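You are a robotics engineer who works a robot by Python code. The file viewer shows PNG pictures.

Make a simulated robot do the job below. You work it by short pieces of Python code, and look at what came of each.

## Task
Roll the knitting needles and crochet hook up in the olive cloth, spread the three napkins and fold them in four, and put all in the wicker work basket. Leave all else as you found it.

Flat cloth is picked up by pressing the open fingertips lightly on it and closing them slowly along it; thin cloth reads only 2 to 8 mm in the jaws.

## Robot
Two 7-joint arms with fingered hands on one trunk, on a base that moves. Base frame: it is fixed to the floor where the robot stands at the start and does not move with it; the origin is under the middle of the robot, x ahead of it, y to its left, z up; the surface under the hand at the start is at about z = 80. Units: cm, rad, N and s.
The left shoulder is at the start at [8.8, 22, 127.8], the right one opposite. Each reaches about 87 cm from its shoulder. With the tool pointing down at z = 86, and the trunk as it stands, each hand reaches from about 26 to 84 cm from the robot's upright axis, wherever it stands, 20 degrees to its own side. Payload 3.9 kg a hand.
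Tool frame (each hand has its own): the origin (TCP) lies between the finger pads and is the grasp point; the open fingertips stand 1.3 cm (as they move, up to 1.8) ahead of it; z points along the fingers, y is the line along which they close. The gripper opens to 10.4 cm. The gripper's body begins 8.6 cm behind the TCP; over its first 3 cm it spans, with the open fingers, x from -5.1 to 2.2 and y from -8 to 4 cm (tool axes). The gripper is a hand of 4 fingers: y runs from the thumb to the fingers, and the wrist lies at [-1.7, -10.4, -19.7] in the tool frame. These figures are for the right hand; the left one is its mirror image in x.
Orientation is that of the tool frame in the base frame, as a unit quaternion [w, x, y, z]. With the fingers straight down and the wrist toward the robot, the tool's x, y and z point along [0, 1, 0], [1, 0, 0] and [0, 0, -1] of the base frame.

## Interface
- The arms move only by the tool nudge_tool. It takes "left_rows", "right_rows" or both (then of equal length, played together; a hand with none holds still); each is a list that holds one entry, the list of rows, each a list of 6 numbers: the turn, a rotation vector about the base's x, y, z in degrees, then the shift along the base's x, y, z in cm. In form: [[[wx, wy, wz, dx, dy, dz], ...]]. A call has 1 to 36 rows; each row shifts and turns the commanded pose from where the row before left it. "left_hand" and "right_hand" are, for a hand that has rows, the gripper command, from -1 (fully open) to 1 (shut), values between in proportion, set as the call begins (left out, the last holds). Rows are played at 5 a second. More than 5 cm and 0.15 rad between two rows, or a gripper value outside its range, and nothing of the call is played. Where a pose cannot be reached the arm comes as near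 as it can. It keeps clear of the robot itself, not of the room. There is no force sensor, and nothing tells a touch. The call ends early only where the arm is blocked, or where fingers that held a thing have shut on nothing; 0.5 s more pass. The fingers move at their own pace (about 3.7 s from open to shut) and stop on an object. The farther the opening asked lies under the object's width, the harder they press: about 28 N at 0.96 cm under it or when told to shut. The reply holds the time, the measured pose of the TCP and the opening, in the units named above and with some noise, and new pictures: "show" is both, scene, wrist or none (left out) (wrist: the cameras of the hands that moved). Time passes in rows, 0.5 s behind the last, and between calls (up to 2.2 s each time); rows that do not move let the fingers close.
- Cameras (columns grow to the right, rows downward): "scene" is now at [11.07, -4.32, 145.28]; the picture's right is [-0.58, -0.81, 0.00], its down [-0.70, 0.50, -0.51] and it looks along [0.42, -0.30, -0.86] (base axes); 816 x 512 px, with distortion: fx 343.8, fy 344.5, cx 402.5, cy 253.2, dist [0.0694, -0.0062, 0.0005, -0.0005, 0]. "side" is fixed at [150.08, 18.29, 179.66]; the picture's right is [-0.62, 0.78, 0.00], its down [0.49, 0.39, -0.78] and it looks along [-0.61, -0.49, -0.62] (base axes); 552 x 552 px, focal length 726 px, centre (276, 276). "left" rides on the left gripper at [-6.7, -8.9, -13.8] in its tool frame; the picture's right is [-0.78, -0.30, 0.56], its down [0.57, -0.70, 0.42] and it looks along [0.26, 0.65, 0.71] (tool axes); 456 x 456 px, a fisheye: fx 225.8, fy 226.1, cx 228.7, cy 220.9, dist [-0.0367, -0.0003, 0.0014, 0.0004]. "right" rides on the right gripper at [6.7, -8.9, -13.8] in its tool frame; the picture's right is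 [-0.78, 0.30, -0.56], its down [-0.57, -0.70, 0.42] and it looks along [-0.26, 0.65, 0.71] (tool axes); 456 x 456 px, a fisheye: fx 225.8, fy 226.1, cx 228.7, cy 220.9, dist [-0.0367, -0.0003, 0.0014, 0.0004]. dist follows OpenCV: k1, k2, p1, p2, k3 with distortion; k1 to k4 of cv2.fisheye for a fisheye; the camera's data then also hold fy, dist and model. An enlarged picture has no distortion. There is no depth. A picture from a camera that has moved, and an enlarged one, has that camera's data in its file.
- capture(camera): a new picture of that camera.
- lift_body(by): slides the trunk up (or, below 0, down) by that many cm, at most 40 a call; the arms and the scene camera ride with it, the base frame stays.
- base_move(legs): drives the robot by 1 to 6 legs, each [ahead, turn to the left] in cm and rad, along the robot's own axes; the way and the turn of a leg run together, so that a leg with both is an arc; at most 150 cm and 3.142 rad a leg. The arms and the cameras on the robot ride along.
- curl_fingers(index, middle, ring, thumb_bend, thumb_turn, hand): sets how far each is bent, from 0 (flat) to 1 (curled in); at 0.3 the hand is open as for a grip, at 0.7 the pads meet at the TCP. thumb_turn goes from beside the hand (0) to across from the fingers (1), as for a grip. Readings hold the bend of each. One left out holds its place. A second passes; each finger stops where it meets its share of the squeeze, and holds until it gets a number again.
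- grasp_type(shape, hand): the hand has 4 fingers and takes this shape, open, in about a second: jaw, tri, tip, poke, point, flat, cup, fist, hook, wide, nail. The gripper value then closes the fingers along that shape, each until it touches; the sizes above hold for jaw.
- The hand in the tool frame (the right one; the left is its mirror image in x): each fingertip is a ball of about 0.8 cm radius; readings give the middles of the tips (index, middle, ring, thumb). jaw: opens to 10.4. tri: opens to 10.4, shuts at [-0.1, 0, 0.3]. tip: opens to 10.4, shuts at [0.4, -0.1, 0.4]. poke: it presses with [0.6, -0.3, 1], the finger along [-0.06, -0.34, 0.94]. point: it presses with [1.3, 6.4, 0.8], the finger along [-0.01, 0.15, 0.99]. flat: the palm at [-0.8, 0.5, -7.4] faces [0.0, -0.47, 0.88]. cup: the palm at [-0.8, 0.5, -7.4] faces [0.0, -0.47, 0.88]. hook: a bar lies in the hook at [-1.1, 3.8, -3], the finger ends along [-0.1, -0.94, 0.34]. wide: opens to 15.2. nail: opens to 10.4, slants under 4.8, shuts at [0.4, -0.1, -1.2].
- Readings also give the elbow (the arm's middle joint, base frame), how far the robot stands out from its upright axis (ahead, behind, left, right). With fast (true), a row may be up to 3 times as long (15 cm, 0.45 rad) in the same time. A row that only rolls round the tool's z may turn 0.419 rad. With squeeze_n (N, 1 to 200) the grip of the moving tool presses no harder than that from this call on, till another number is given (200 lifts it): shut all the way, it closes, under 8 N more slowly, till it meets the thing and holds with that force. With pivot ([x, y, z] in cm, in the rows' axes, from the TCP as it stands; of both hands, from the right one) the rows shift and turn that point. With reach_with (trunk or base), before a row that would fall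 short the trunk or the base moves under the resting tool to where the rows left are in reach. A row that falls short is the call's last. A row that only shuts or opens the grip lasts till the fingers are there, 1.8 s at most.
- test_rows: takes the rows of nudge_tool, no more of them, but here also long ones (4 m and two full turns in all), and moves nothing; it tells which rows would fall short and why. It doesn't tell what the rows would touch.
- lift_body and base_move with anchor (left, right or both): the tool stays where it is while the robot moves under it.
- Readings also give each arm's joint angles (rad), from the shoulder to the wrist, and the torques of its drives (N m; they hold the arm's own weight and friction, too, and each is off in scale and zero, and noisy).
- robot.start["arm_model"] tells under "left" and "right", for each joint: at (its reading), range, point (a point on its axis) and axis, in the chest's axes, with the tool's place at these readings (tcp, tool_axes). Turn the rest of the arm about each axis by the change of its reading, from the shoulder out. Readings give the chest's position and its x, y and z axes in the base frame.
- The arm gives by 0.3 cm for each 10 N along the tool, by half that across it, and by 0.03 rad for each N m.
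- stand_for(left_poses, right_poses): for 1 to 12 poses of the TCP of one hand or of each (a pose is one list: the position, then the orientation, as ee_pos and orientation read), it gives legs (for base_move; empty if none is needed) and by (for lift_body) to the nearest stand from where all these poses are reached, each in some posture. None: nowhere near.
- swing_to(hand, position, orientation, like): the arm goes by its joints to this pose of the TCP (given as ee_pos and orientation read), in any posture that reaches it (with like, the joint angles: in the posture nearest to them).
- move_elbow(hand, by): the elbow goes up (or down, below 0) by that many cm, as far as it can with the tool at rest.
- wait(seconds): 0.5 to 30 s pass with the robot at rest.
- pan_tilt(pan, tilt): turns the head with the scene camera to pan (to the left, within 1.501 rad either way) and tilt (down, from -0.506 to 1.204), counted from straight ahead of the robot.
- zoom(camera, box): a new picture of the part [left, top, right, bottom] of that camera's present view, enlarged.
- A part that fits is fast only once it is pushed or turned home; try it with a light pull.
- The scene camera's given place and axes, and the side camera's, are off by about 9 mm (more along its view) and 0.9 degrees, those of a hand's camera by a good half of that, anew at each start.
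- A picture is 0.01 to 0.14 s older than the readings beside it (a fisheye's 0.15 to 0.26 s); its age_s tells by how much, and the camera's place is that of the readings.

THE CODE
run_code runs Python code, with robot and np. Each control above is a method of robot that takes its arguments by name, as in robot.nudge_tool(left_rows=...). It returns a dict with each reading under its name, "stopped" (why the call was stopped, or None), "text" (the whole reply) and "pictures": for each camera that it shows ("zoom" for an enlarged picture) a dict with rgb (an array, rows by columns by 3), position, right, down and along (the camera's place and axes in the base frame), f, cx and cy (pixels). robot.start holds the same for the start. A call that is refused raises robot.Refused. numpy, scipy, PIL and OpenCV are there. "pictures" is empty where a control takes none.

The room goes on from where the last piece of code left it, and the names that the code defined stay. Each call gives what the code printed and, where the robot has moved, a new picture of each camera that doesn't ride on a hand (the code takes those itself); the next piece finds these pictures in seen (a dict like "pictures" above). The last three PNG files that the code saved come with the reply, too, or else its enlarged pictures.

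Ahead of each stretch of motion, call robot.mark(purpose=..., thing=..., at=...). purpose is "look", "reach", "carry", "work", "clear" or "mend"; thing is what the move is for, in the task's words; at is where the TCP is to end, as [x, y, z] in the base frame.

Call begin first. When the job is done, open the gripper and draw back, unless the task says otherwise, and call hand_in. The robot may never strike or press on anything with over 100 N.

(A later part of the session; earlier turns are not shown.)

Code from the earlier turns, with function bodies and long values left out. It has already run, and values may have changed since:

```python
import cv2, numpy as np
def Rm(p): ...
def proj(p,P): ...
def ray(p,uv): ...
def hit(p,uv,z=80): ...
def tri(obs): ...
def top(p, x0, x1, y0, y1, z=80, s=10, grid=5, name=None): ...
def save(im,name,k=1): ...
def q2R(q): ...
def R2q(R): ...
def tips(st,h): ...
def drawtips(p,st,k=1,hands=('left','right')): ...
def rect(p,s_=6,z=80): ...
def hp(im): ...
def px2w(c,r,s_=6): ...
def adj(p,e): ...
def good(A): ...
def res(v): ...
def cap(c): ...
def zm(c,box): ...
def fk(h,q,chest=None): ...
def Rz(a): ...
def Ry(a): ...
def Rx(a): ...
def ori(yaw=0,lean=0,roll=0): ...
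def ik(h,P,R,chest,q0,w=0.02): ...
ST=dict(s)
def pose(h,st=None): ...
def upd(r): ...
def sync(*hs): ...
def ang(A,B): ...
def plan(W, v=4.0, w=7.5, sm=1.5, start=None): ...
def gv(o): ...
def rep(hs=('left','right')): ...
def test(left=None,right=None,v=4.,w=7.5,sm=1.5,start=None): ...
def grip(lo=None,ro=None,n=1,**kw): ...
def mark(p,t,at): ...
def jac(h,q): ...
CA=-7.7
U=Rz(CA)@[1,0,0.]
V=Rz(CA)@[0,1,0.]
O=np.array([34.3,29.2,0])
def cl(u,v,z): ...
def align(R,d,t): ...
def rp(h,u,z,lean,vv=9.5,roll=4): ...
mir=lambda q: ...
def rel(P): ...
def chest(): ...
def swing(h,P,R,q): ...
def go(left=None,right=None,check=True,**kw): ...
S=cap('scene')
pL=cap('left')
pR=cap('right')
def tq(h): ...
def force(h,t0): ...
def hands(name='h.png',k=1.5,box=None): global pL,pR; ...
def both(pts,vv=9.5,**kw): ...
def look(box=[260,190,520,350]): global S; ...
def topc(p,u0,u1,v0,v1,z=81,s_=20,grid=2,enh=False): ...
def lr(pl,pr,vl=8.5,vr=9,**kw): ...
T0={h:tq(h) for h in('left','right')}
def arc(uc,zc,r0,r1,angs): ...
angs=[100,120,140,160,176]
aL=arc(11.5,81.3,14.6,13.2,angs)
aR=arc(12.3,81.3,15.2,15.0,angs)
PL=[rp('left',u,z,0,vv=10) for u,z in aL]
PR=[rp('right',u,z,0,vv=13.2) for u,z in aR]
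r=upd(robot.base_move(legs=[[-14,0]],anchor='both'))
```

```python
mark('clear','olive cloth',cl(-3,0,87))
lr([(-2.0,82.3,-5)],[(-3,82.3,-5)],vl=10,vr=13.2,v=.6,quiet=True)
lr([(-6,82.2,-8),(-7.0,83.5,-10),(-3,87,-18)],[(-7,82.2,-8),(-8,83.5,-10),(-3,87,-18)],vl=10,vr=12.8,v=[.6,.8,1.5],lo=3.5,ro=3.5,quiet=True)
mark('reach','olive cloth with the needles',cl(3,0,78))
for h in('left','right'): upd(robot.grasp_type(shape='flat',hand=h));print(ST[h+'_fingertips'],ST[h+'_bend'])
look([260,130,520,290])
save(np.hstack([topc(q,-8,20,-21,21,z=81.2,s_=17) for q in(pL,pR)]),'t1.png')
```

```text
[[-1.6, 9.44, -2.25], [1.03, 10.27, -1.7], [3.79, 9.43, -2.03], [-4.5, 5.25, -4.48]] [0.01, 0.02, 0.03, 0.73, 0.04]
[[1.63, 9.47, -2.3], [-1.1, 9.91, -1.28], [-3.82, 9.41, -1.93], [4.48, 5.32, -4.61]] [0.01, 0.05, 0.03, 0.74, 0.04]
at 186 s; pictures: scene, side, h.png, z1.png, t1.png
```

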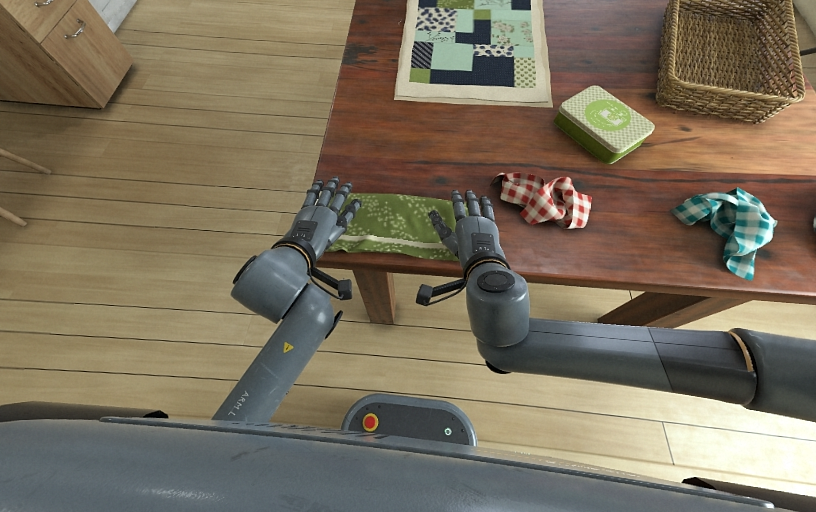

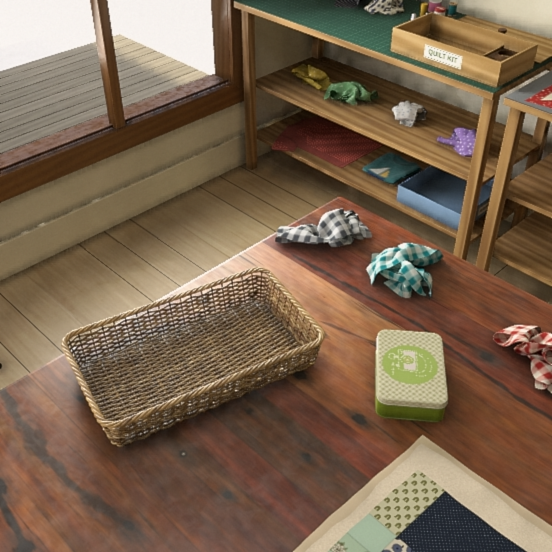

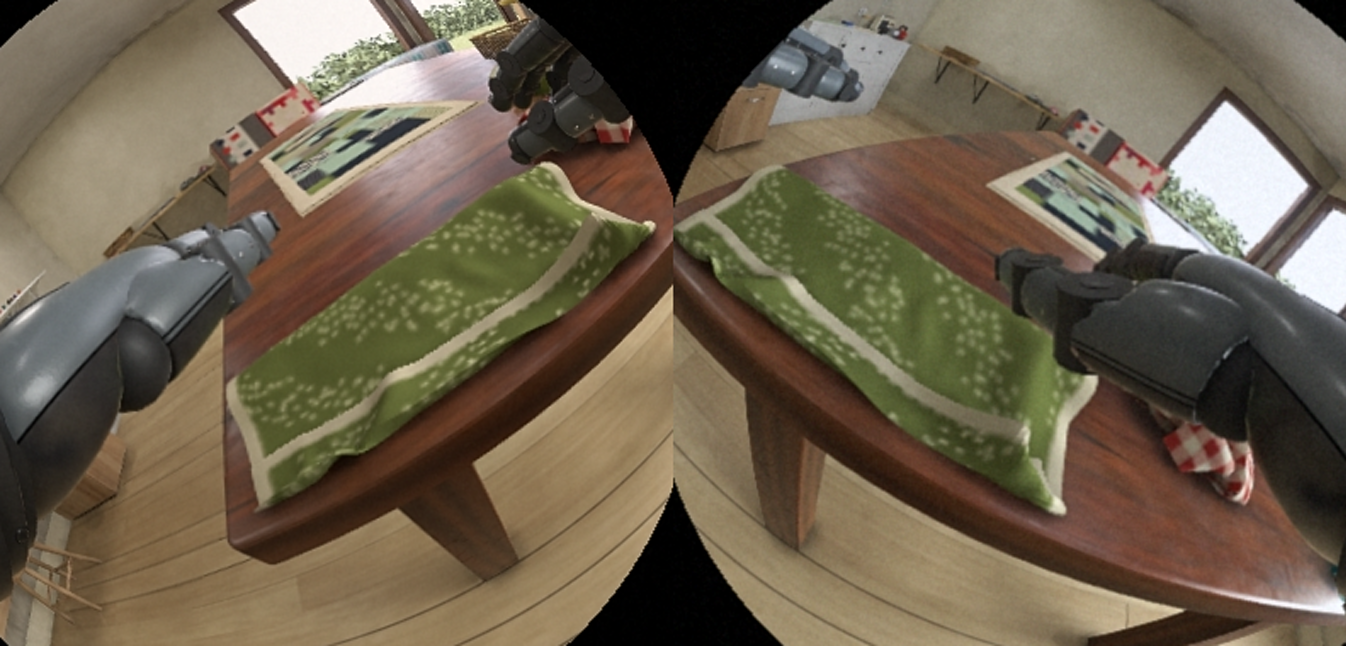

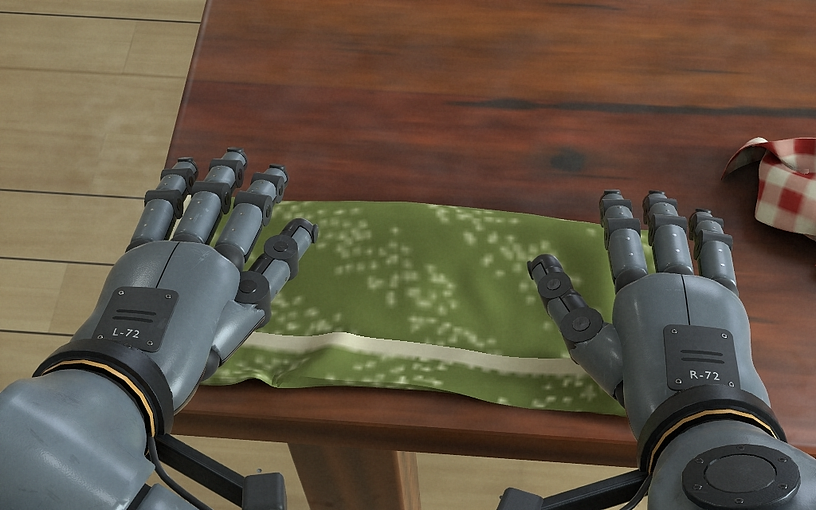

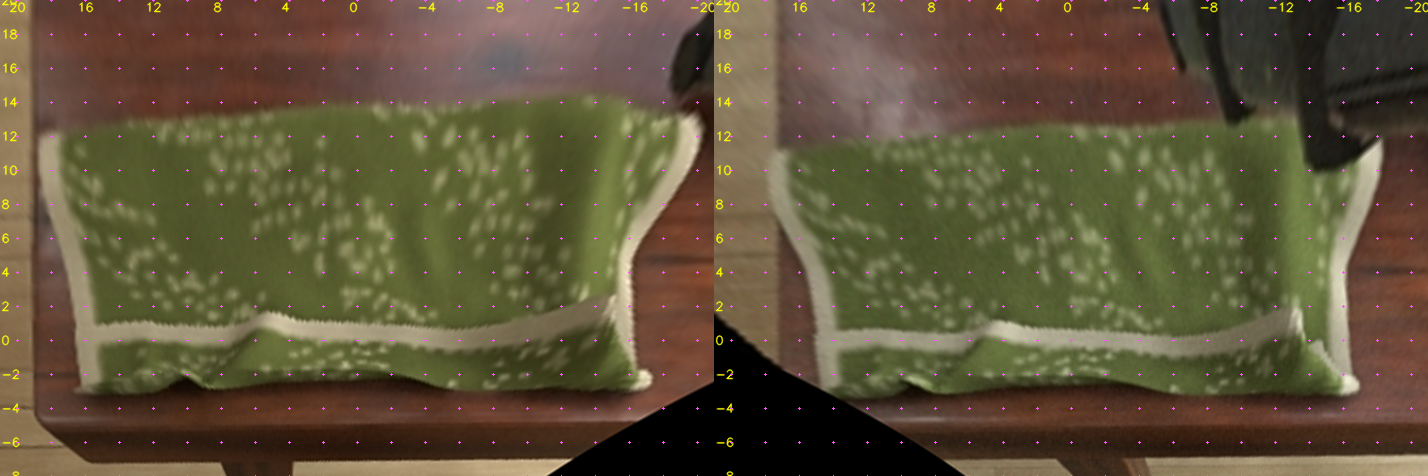

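```python
NH=np.array([0,-.47,.883]);AH=np.array([0,.883,.47])
def fp(h,u,z,a=6.5,tilt=7,vv=8.,yaw=12):
    sg=1 if h=='left' else -1
    R=ori(CA-sg*yaw,-28+tilt,0);c=a*AH-5.5*NH+[sg*1.1,0,0]
    return cl(u,sg*vv,z)-R@c,R
def fb(pl,pr=None,**kw):
    return go(left=[fp('left',*a) for a in pl],right=[fp('right',*a) for a in (pr or pl)],**kw)
fb([(9.8,86),(9.8,83.6)],[(10.2,86),(10.2,83.6)],v=[2,1])
T0={h:tq(h) for h in('left','right')}
fb([(9.8,82.6)],[(10.2,82.6)],v=.35)
for h in T0: print(h,force(h,T0[h]),tips(ST,h)[:,2]-.8,ST[h+'_bend'])
look([260,130,520,290])
```

```text
left [37.91 37.26 78.99] err [-0.09  0.08  0.06] 0.3 gap 9.6 lowtip 83.69 q [-0.28  0.29 -0.48  1.8  -0.34 -0.47  0.55] elb [-8.61 58.11 99.  ]
right [36.2  20.57 79.1 ] err [0.05 0.1  0.17] 0.4 gap 0.0 lowtip 83.75 q [ 0.62  0.7  -1.57  1.68 -0.51 -0.98  1.87] elb [  5.61 -10.52 107.89]
left [37.94 37.25 78.05] err [-0.06  0.07  0.12] 0.3 gap 9.6 lowtip 82.75 q [-0.28  0.27 -0.48  1.76 -0.35 -0.44  0.55] elb [-8.69 57.6  98.88]
right [36.17 20.61 78.13] err [0.02 0.14 0.2 ] 0.3 gap 0.0 lowtip 82.81 q [ 0.62  0.68 -1.58  1.64 -0.52 -0.97  1.9 ] elb [  5.7  -10.11 107.69]
left [-4.18  0.95  2.93] [82.83 82.75 82.85 83.61] [0.0, 0.0, 0.0, 0.7, 0.0]
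right [-0.5   0.32  0.91] [82.95 82.81 83.02 83.75] [0.0, 0.0, 0.0, 0.7, 0.0]
at 189 s; pictures: scene, side, h.png, z1.png
```

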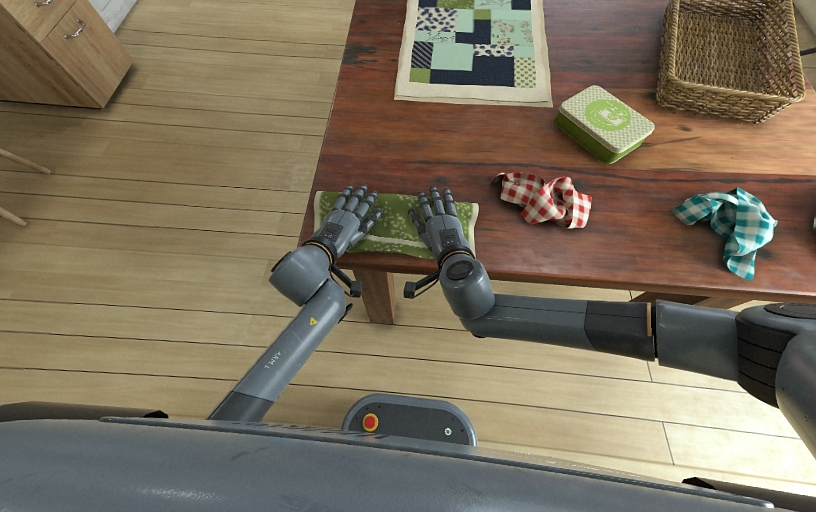

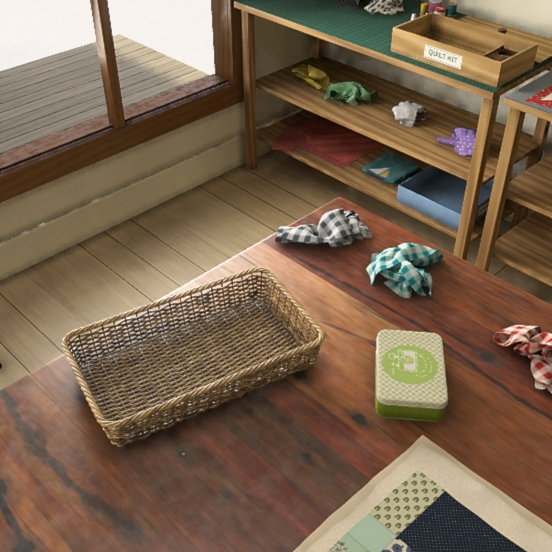

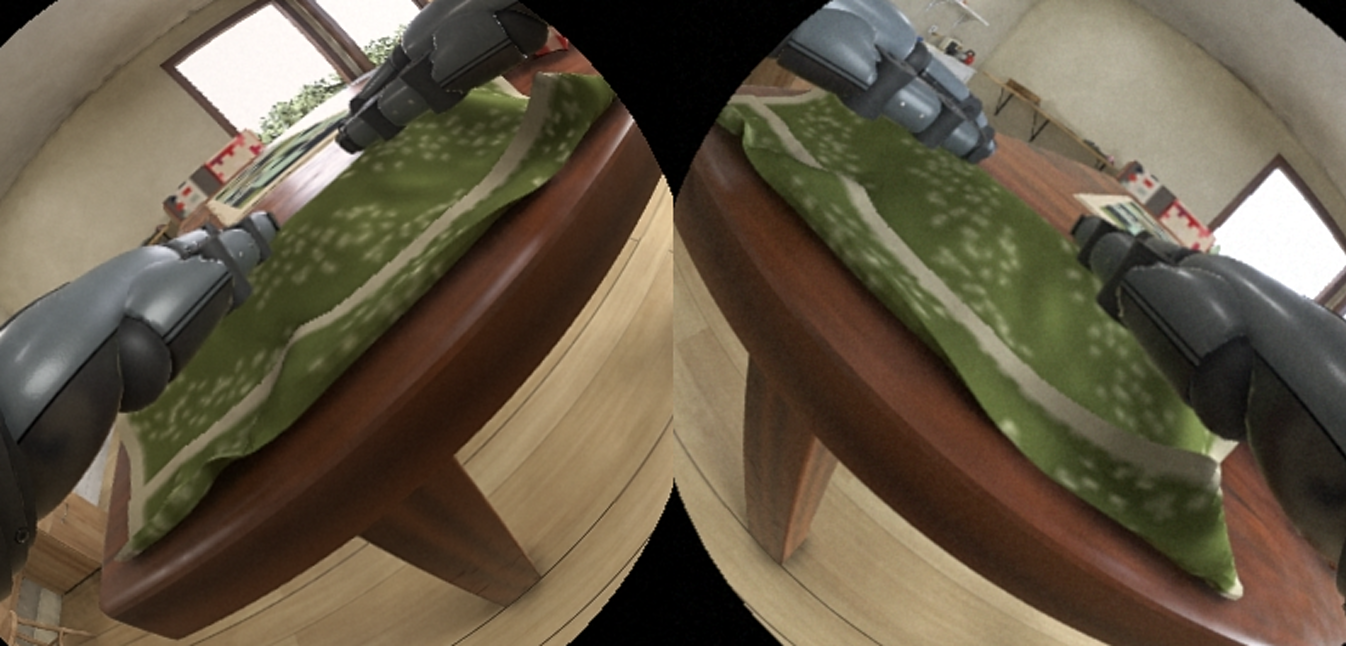

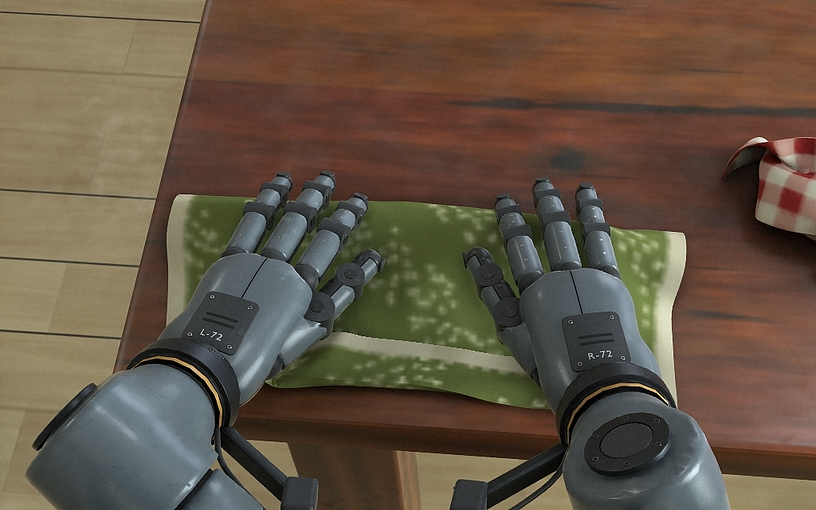

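```python
fb([(9.8,82.05)],[(10.2,82.1)],v=.3)
for h in T0: print(h,force(h,T0[h]),tips(ST,h)[:,2]-.8,ST[h+'_bend'])
```

```text
left [37.98 37.25 77.53] err [-0.02  0.07  0.15] 0.2 gap 9.6 lowtip 82.24 q [-0.28  0.26 -0.47  1.74 -0.36 -0.42  0.55] elb [-8.6  57.29 98.81]
right [36.13 20.59 77.57] err [-0.02  0.12  0.14] 0.3 gap 0.0 lowtip 82.25 q [ 0.62  0.67 -1.58  1.62 -0.54 -0.96  1.9 ] elb [  5.6   -9.91 107.49]
left [0.42 1.06 1.04] [82.5  82.24 82.34 83.1 ] [0.0, 0.0, 0.0, 0.7, 0.0]
right [ 0.27 -0.04  0.75] [82.39 82.25 82.46 83.19] [0.0, 0.0, 0.0, 0.7, 0.0]
at 191 s; pictures: scene, side
```

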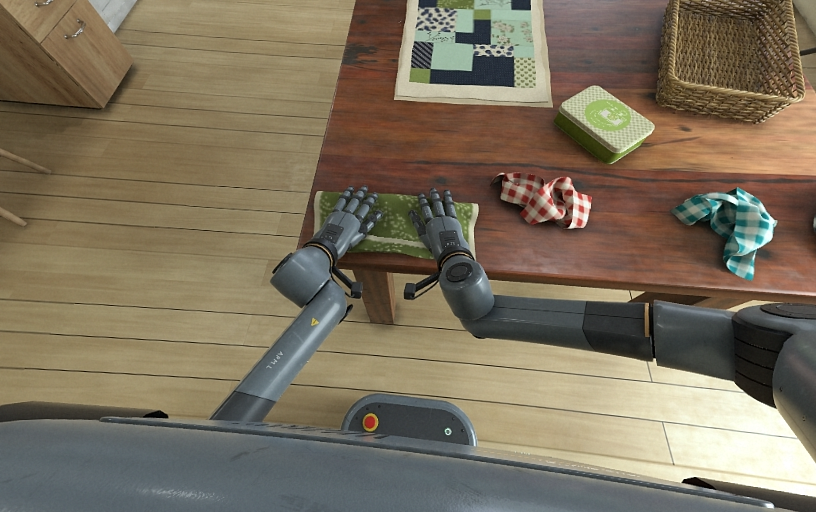

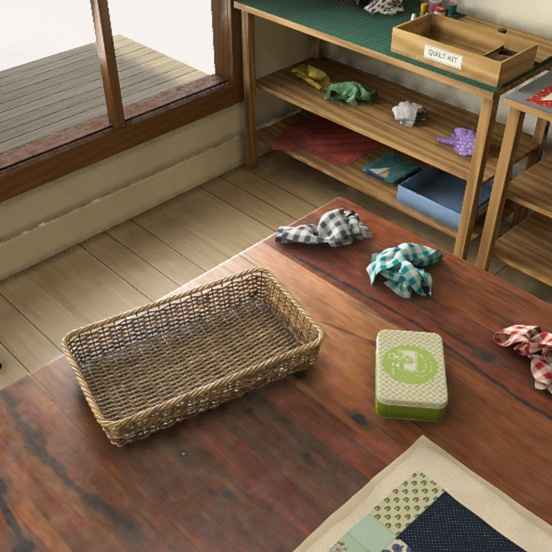

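```python
fb([(9.8,81.65)],[(10.2,81.6)],v=.3)
for h in T0: print(h,force(h,T0[h]),tips(ST,h)[:,2]-.8,ST[h+'_bend'])
```

```text
left [37.91 37.26 77.17] err [-0.09  0.08  0.19] 0.2 gap 0.0 lowtip 81.92 q [-0.28  0.25 -0.47  1.73 -0.37 -0.41  0.55] elb [-8.8  57.09 98.8 ]
right [36.13 20.58 77.14] err [-0.02  0.11  0.21] 0.2 gap 0.0 lowtip 81.84 q [ 0.61  0.66 -1.59  1.6  -0.55 -0.95  1.92] elb [  5.47  -9.71 107.22]
left [-0.3   1.22  2.48] [82.18 81.92 82.01 82.76] [0.0, 0.0, 0.0, 0.7, 0.0]
right [1.34 1.   1.75] [82.12 81.84 82.06 82.77] [0.0, 0.0, 0.0, 0.7, 0.0]
at 192 s; pictures: scene, side
```

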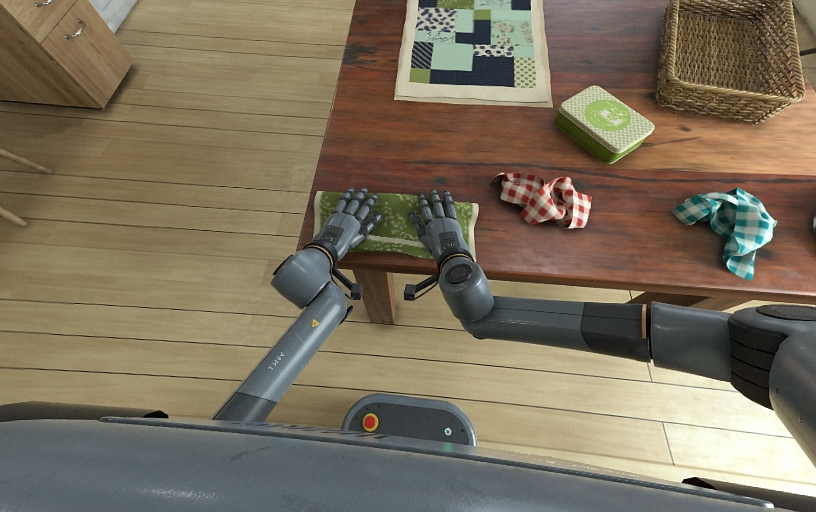

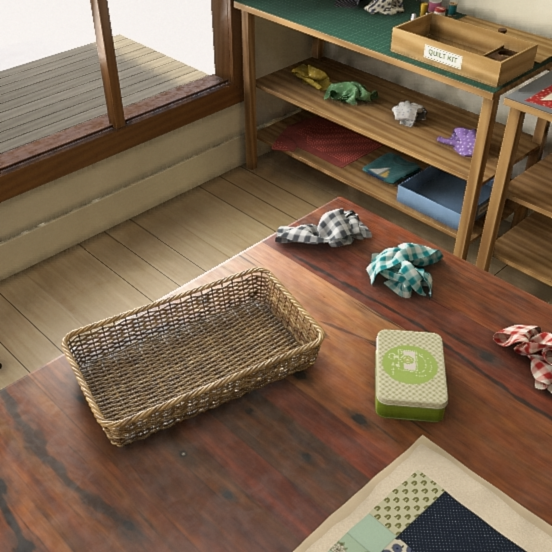

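```python
mark('work','olive cloth with the needles',fp('left',17,81.5,-.5)[0])
fb([(10.3,81.45,6),(13.8,81.5,2.5)],[(10.7,81.4,6),(14.2,81.45,2.5)],v=.8)
for h in T0: print(h,force(h,T0[h]),tips(ST,h)[:,2]-.8,ST[h+'_bend'])
look([260,130,520,290])
save(topc(S,-8,26,-21,21,z=81.2,s_=17),'t1.png')
```

```text
left [45.59 35.32 76.39] err [-0.12  0.01  0.04] 0.3 gap 9.6 lowtip 81.06 q [-0.03  0.21 -0.45  1.48 -0.29 -0.41  0.55] elb [-1.22 55.   98.  ]
right [44.03 20.37 76.46] err [-0.04  0.14  0.16] 0.3 gap 9.6 lowtip 81.12 q [ 0.72  0.55 -1.56  1.34 -0.46 -0.79  1.93] elb [  9.02  -6.5  107.71]
left [-17.16   1.49   8.16] [81.06 81.1  81.19 81.96] [0.03, 0.0, 0.0, 0.7, 0.0]
right [-9.82 -4.06  6.11] [81.24 81.12 81.4  82.09] [0.0, 0.0, 0.0, 0.7, 0.0]
at 195 s; pictures: scene, side, h.png, z1.png, t1.png
```

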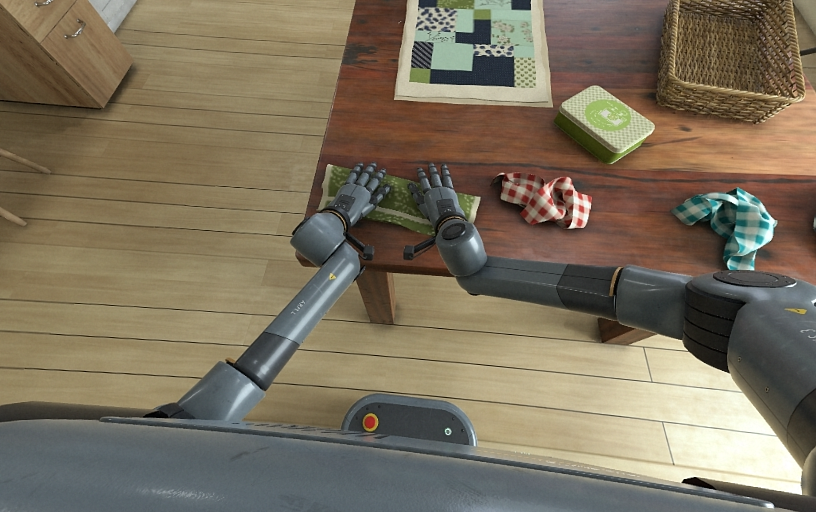

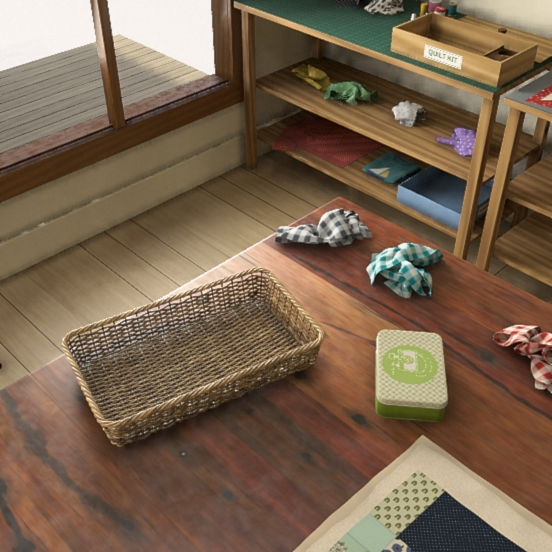

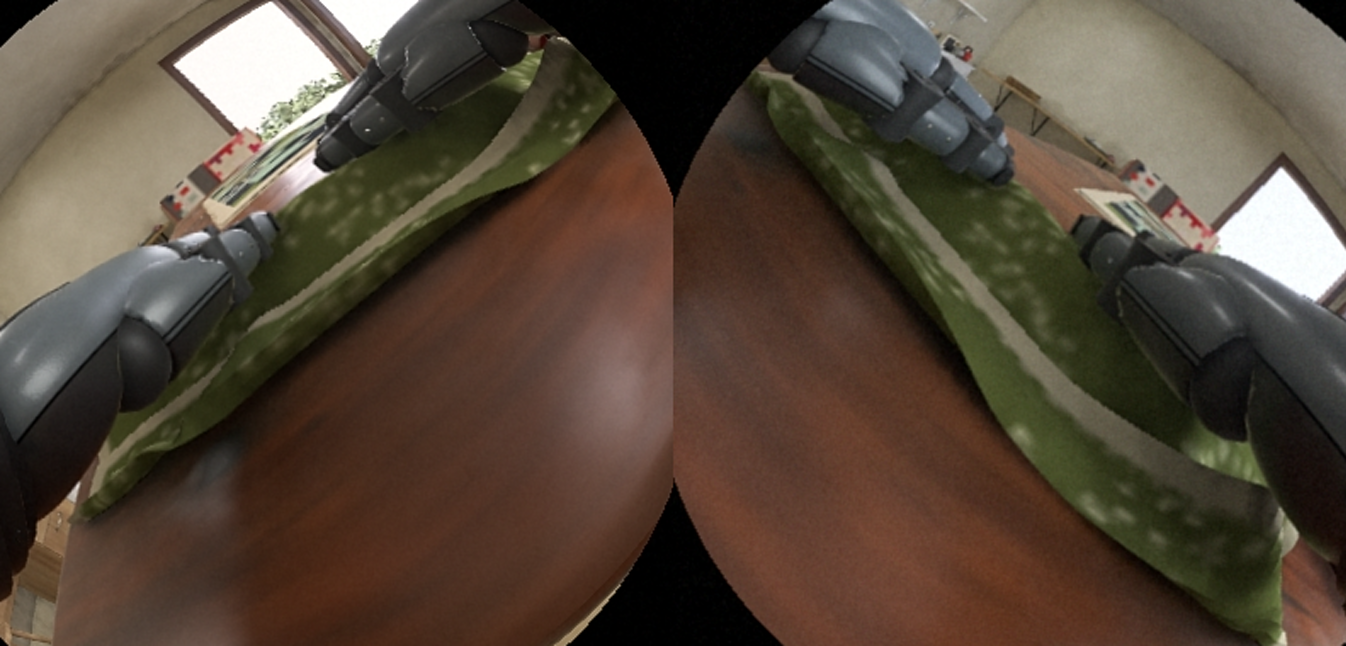

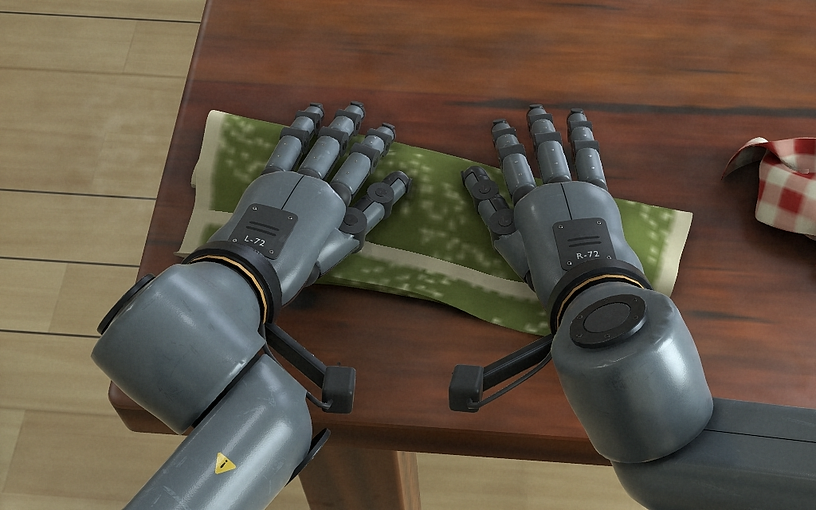

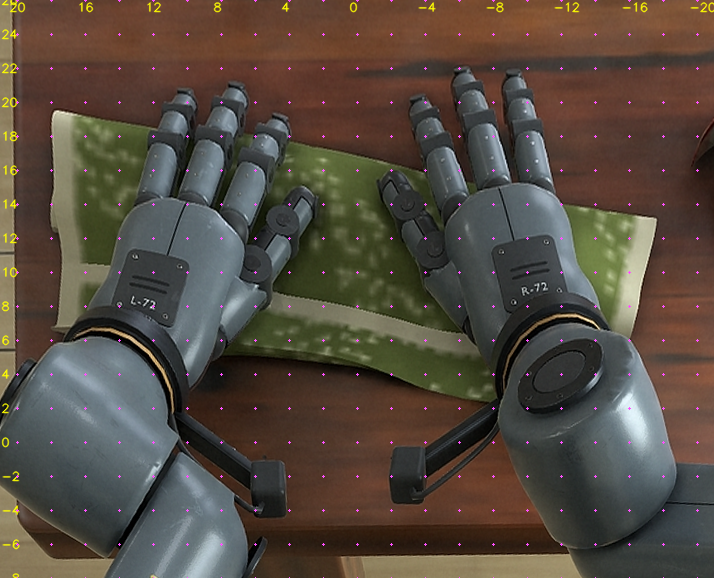

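```python
def ft(h,u,z,tilt=22,vv=8.,yaw=12):
    # lowest point of the fingertips at (u,z)
    sg=1 if h=='left' else -1
    R=ori(CA-sg*yaw,-28+tilt,0);c=7.6*AH-6.55*NH+[sg*1.1,0,0]
    return cl(u,sg*vv,z+.8)-R@c,R
def tb(pl,pr,**kw): return go(left=[ft('left',*a) for a in pl],right=[ft('right',*a) for a in pr],**kw)
mark('work','olive cloth, hem',ft('left',0,81)[0])
tb([(18.5,84,10),(11,83.6,22),(8.4,81.6,22),(7.6,80.7,22),(0.5,80.6,22),(0,82.5,22)],[(18.9,84,10),(8,83.6,22),(5.4,81.6,22),(4.6,80.7,22),(-2.5,80.6,22),(-3,82.5,22)],v=[1.5,3,1.5,.7,1,1])
look([260,130,520,290])
save(topc(S,-8,26,-21,21,z=81.2,s_=17),'t1.png')
```

```text
left [25.97 39.3  80.2 ] err [-0.08  0.    0.12] 0.3 gap 9.6 lowtip 82.37 q [-0.5   0.47 -0.6   2.15 -0.27 -0.8   0.56] elb [-14.5   63.08 102.59]
right [20.75 22.12 80.29] err [0.06 0.06 0.21] 0.2 gap 9.6 lowtip 82.47 q [ 0.57  0.81 -1.73  2.1  -0.35 -1.27  1.76] elb [  2.79 -13.11 108.61]
at 200 s; pictures: scene, side, h.png, z1.png, t1.png
```

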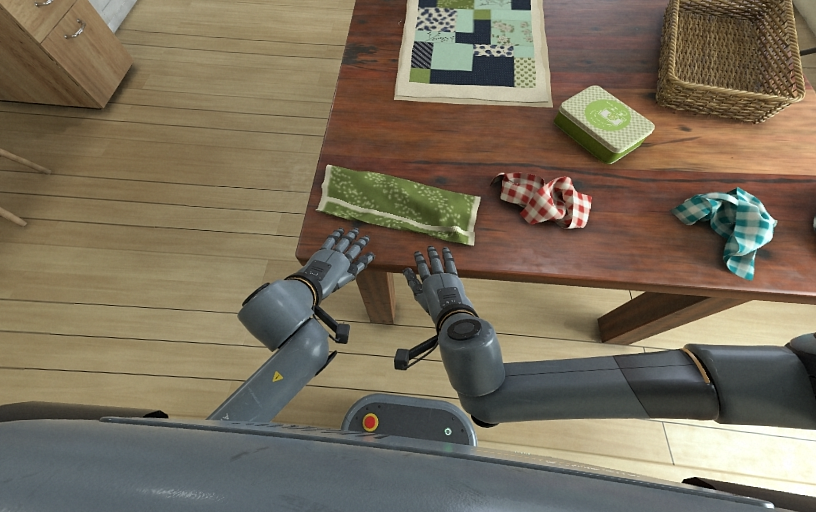

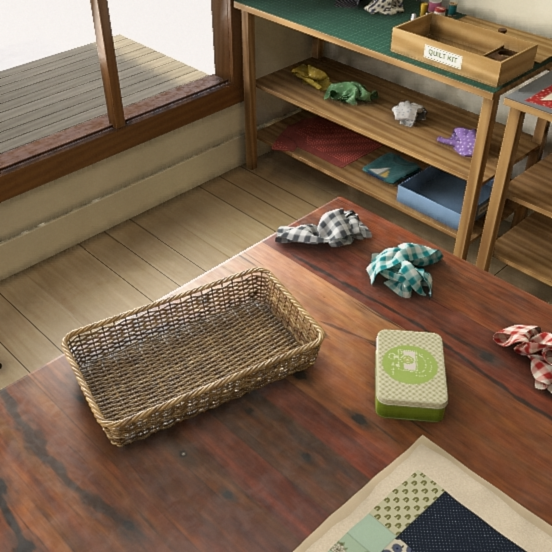

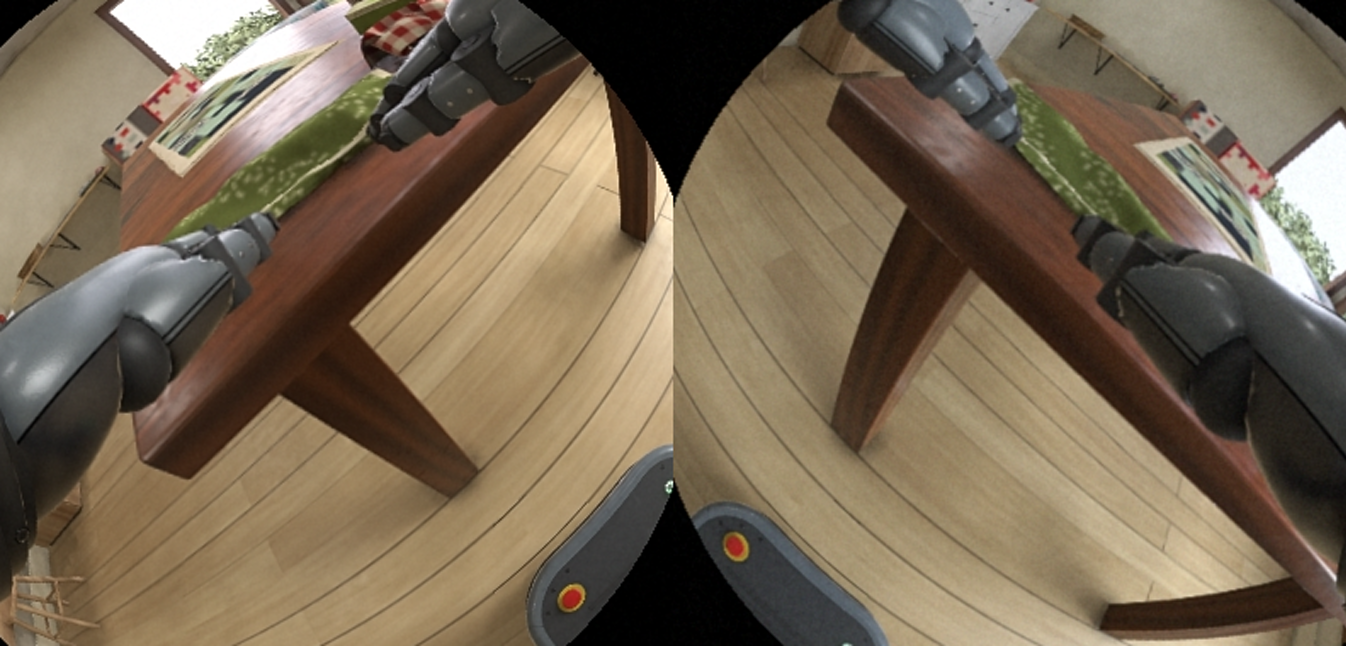

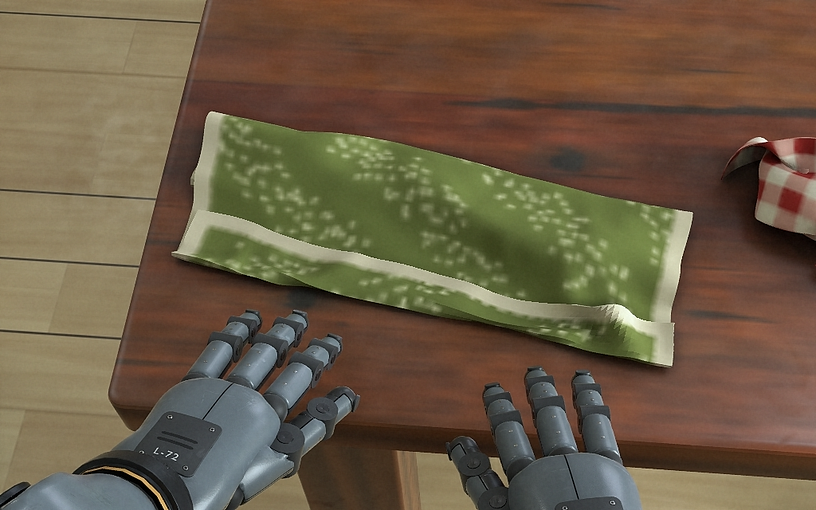

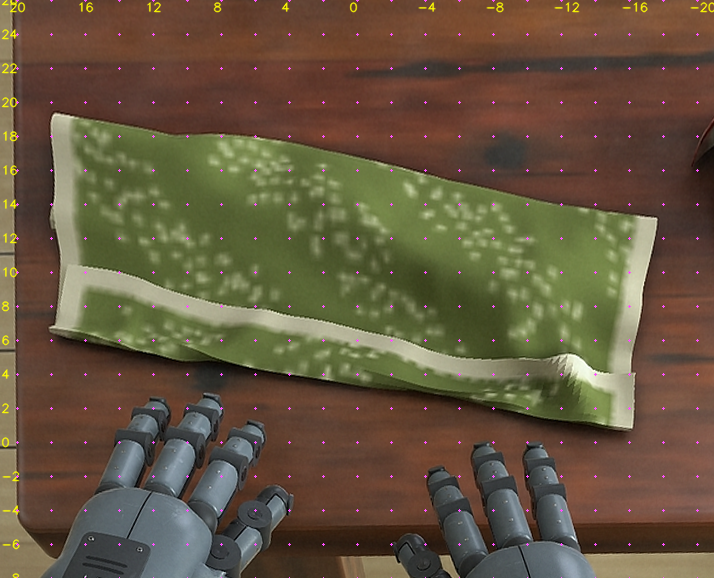

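```python
mark('mend','olive cloth, hem',ft('left',1,80.2)[0])
tb([(6.9,82.3),(6.9,80.1)],[(3.7,82.3),(3.7,80.05)],v=[2,.7])
for h in T0: print(h,tips(ST,h)[:,2]-.8)
tb([(2.9,80.05)],[(-.3,80.0)],v=.8)
S=zm('scene',[260,130,520,290]);save(topc(S,-8,26,-21,21,z=80.6,s_=17),'t1.png')
```

```text
left [32.87 38.39 77.84] err [-0.02  0.02  0.16] 0.3 gap 9.6 lowtip 80.2 q [-0.27  0.44 -0.58  1.94 -0.16 -0.79  0.55] elb [ -7.9   61.9  100.19]
right [27.32 21.25 77.85] err [-0.01  0.09  0.22] 0.1 gap 0.0 lowtip 80.0 q [ 0.62  0.76 -1.65  1.92 -0.24 -1.11  1.74] elb [  4.81 -11.99 108.8 ]
left [80.38 80.2  80.4  82.29]
right [80.41 80.   80.51 82.35]
left [28.92 38.89 77.83] err [-0.01 -0.02  0.2 ] 0.5 gap 9.6 lowtip 80.1 q [-0.4   0.45 -0.59  2.02 -0.24 -0.76  0.56] elb [-11.71  62.41 101.19]
right [23.41 21.74 77.84] err [0.04 0.04 0.26] 0.1 gap 0.0 lowtip 79.99 q [ 0.58  0.78 -1.7   1.99 -0.32 -1.18  1.76] elb [  3.4  -12.41 108.2 ]
at 204 s; pictures: scene, side, t1.png
```

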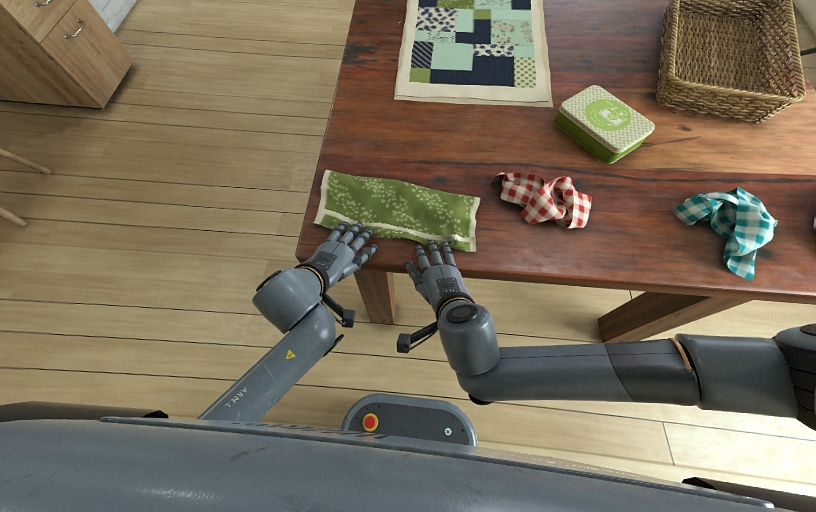

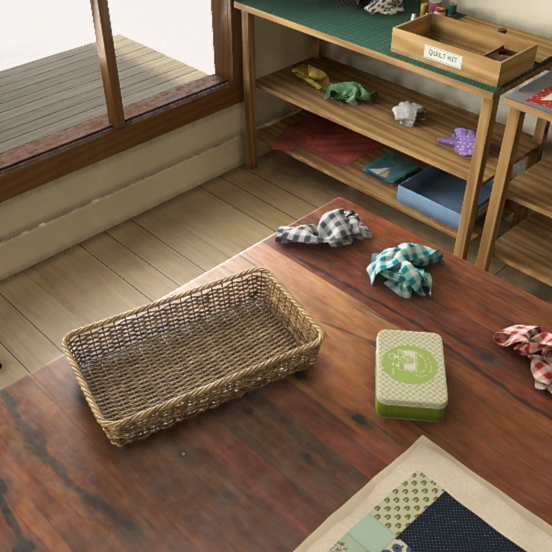

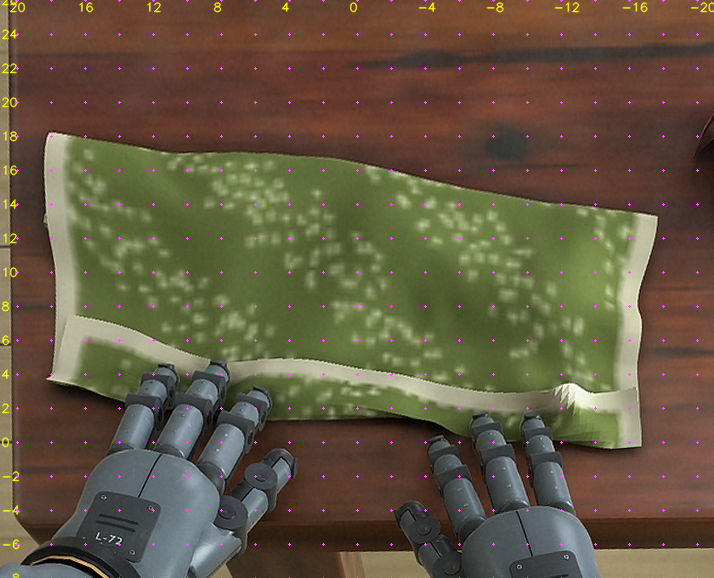

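```python
mark('reach','olive cloth with the needles',cl(13,0,81.3))
def gp(h,u,z,lean=0,vv=8.6,yaw=-8,roll=3):
    sg=1 if h=='left' else -1
    return cl(u,sg*vv,z),ori(CA+yaw,lean,-sg*roll)
tb([(2.9,83)],[(-.3,83)],v=1.2,quiet=True)
go(left=[gp('left',13,89,-3)],right=[gp('right',10.5,89,-3)],v=3,quiet=True)
for h in('left','right'): upd(robot.grasp_type(shape='jaw',hand=h))
look([260,130,520,290])
save(np.hstack([topc(q,-2,22,-21,21,z=81.2,s_=17) for q in(pL,pR)]),'t1.png')
```

```text
at 210 s; pictures: scene, side, h.png, z1.png, t1.png
```

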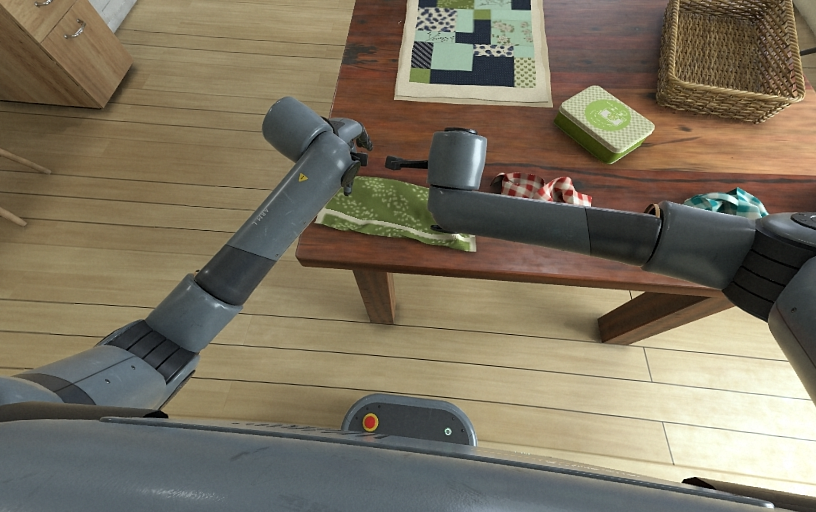

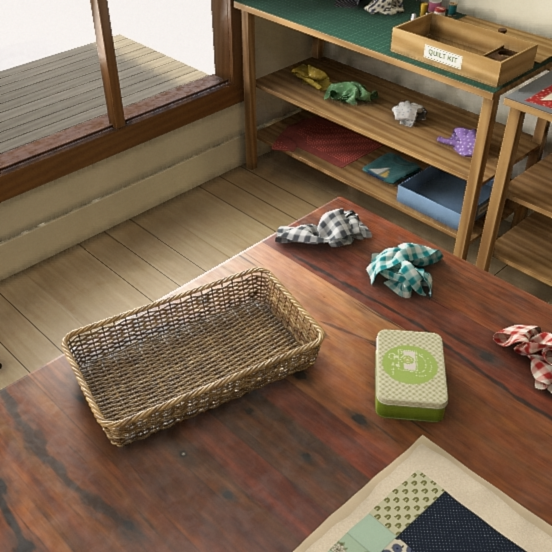

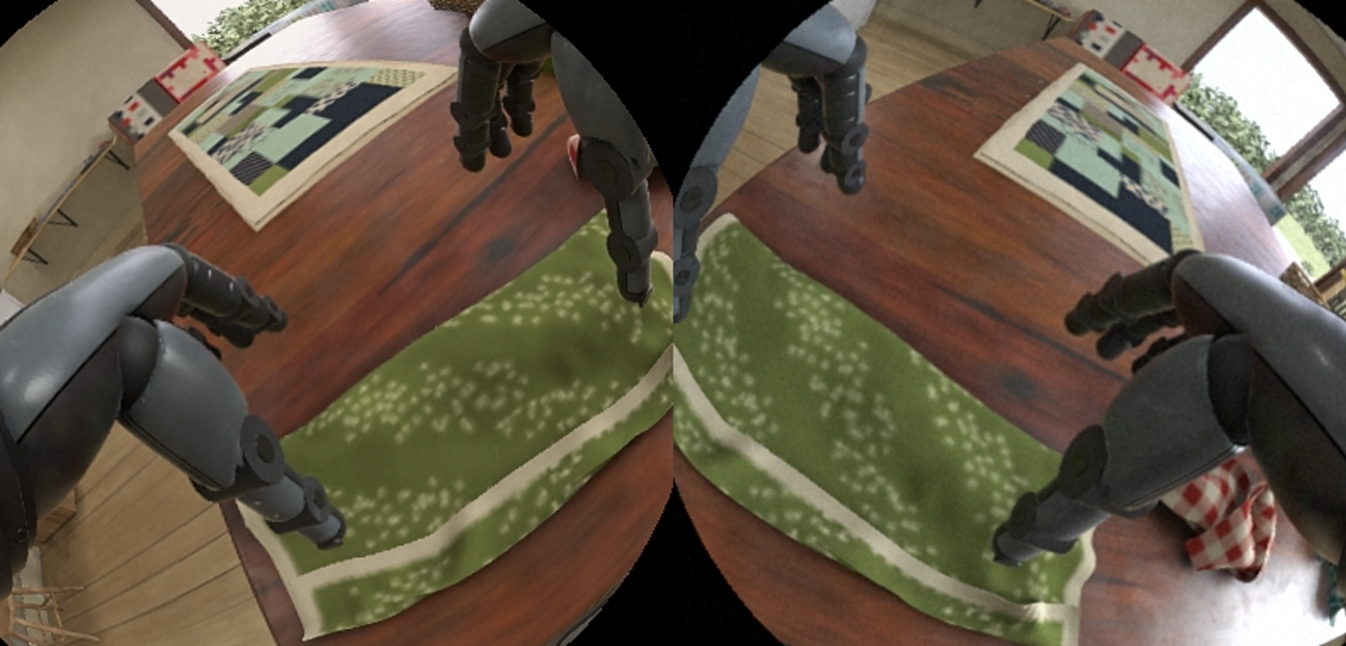

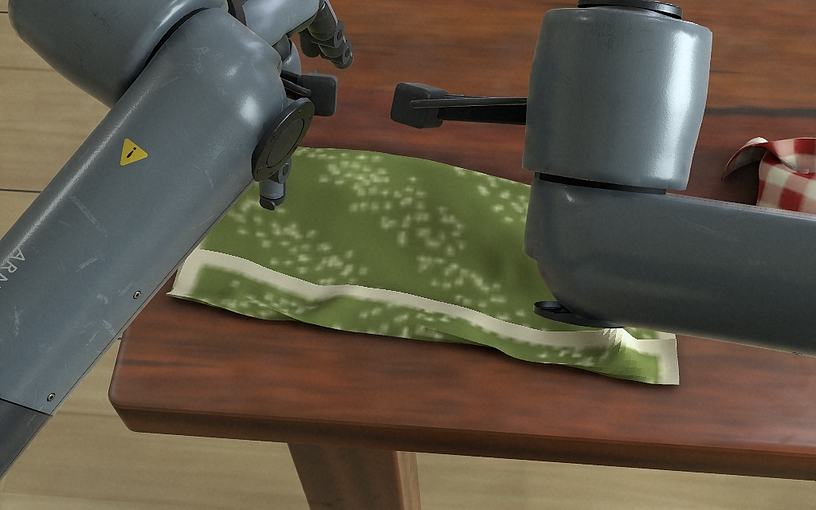

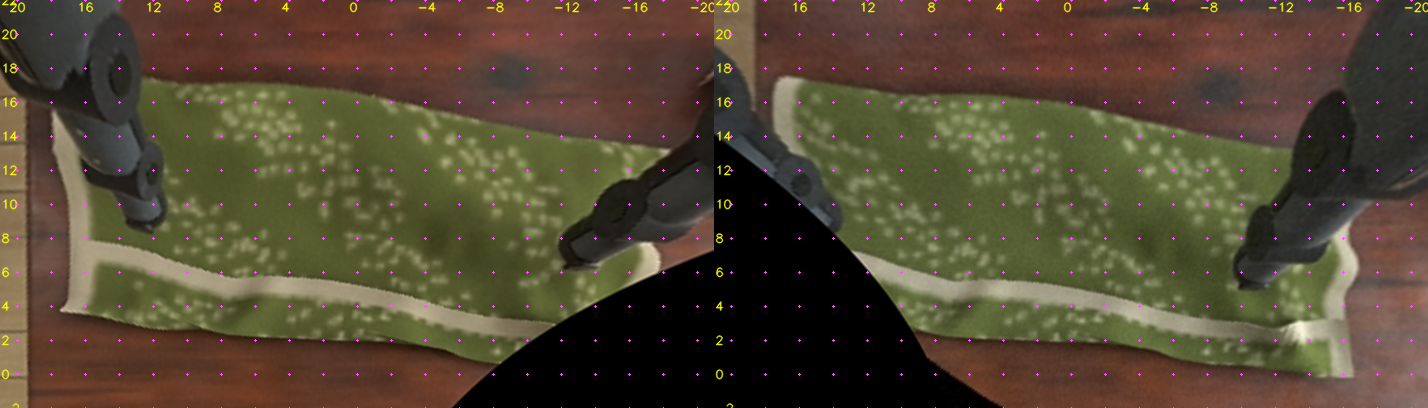

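```python
def rectc(p,u0,u1,v0,v1,z,s_,du=0,dv=0):
    us=u1-(np.arange(int((u1-u0)*s_))+.5)/s_+du;vs=v1-(np.arange(int((v1-v0)*s_))+.5)/s_+dv
    A,B_=np.meshgrid(us,vs,indexing='ij');X=O+A[...,None]*U+B_[...,None]*V+[0,0,z]
    u=proj(p,X).astype(np.float32);g=np.log(p['rgb'].astype(np.float32).mean(-1)+8)
    return cv2.remap(g,u[...,0],u[...,1],cv2.INTER_CUBIC)
def ncc(a,b,sg):
    f=lambda x:cv2.GaussianBlur(x,(0,0),sg)
    a=cv2.GaussianBlur(a,(0,0),.8)-cv2.GaussianBlur(a,(0,0),5);b=cv2.GaussianBlur(b,(0,0),.8)-cv2.GaussianBlur(b,(0,0),5)
    return f(a*b)/np.sqrt(f(a*a)*f(b*b)+1e-7)
def sweep(p,q,box,zs,s_=8,sg=6,dus=np.arange(-1.2,1.21,.2)):
    best=None
    A=[rectc(p,*box,z,s_) for z in zs]
    for du in dus:
        C=np.array([ncc(a,rectc(q,*box,z,s_,du),sg) for a,z in zip(A,zs)]);sc=(C.max(0)**4).mean()
        if best is None or sc>best[0]: best=(sc,du,C)
    return best
zs=np.arange(79,85,.2);box=(0,20,-14,14)
sc,du,C=sweep(pL,pR,box,zs);print(du)
Hm=zs[C.argmax(0)];Hm[C.max(0)<.7]=np.nan
for u in np.arange(18,0,-1):
    print('%2d'%u,' '.join('%4.1f'%(Hm[int((20-u)*8),int((14-v)*8)]-80) for v in range(10,-12,-2)))
```

```text
-0.6000000000000001
18  0.6  1.4  1.2  1.8  1.6  1.2  1.2  3.0  nan  2.6  nan
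17  0.6  1.4  1.4  2.0  2.4  2.2  2.0  1.8  1.2  2.0  nan
16  0.8  1.2  1.4  1.4  3.0  2.4  2.4  2.6  2.2  3.0  1.8
15  1.0  1.2  1.4  1.4  2.0  2.4  2.6  2.8  2.8  2.6  2.2
14  nan  1.2  1.4  1.6  2.0  2.4  2.8  3.0  3.0  3.0  2.6
13  nan  1.2  1.4  1.6  2.0  2.2  3.0  3.2  3.2  3.4  3.0
12 -0.8  nan  1.2  1.4  1.8  2.2  2.8  3.2  3.4  3.6  nan
11 -0.8 -0.4  1.0  1.0  1.6  2.2  2.4  3.4  3.4  3.6  nan
10  nan  nan  nan  1.0  1.2  nan  nan  3.4  nan  nan  nan
 9  nan  nan  nan  nan  1.0  nan  nan  2.2  nan  nan  nan
 8  nan  nan  nan  nan  nan  nan  nan  nan  2.4  nan  nan
 7  nan  nan  nan  nan  nan  nan  nan  nan  nan  nan  nan
 6  nan  nan  nan  nan  nan  nan  nan  nan  nan  nan  nan
 5  nan  nan  nan  nan  nan  nan  nan  nan  nan  nan  nan
 4  nan  nan  nan  nan  nan  nan  nan  nan  nan  nan  nan
 3  nan  nan  nan  nan  nan  nan  nan  nan  nan  nan  nan
 2  nan  nan  nan  nan  nan  nan  nan  nan  nan  nan  nan
 1  nan  nan  nan  nan  nan  nan  nan  nan  nan  nan  nan
at 210 s; pictures: none, as the robot has not moved
```

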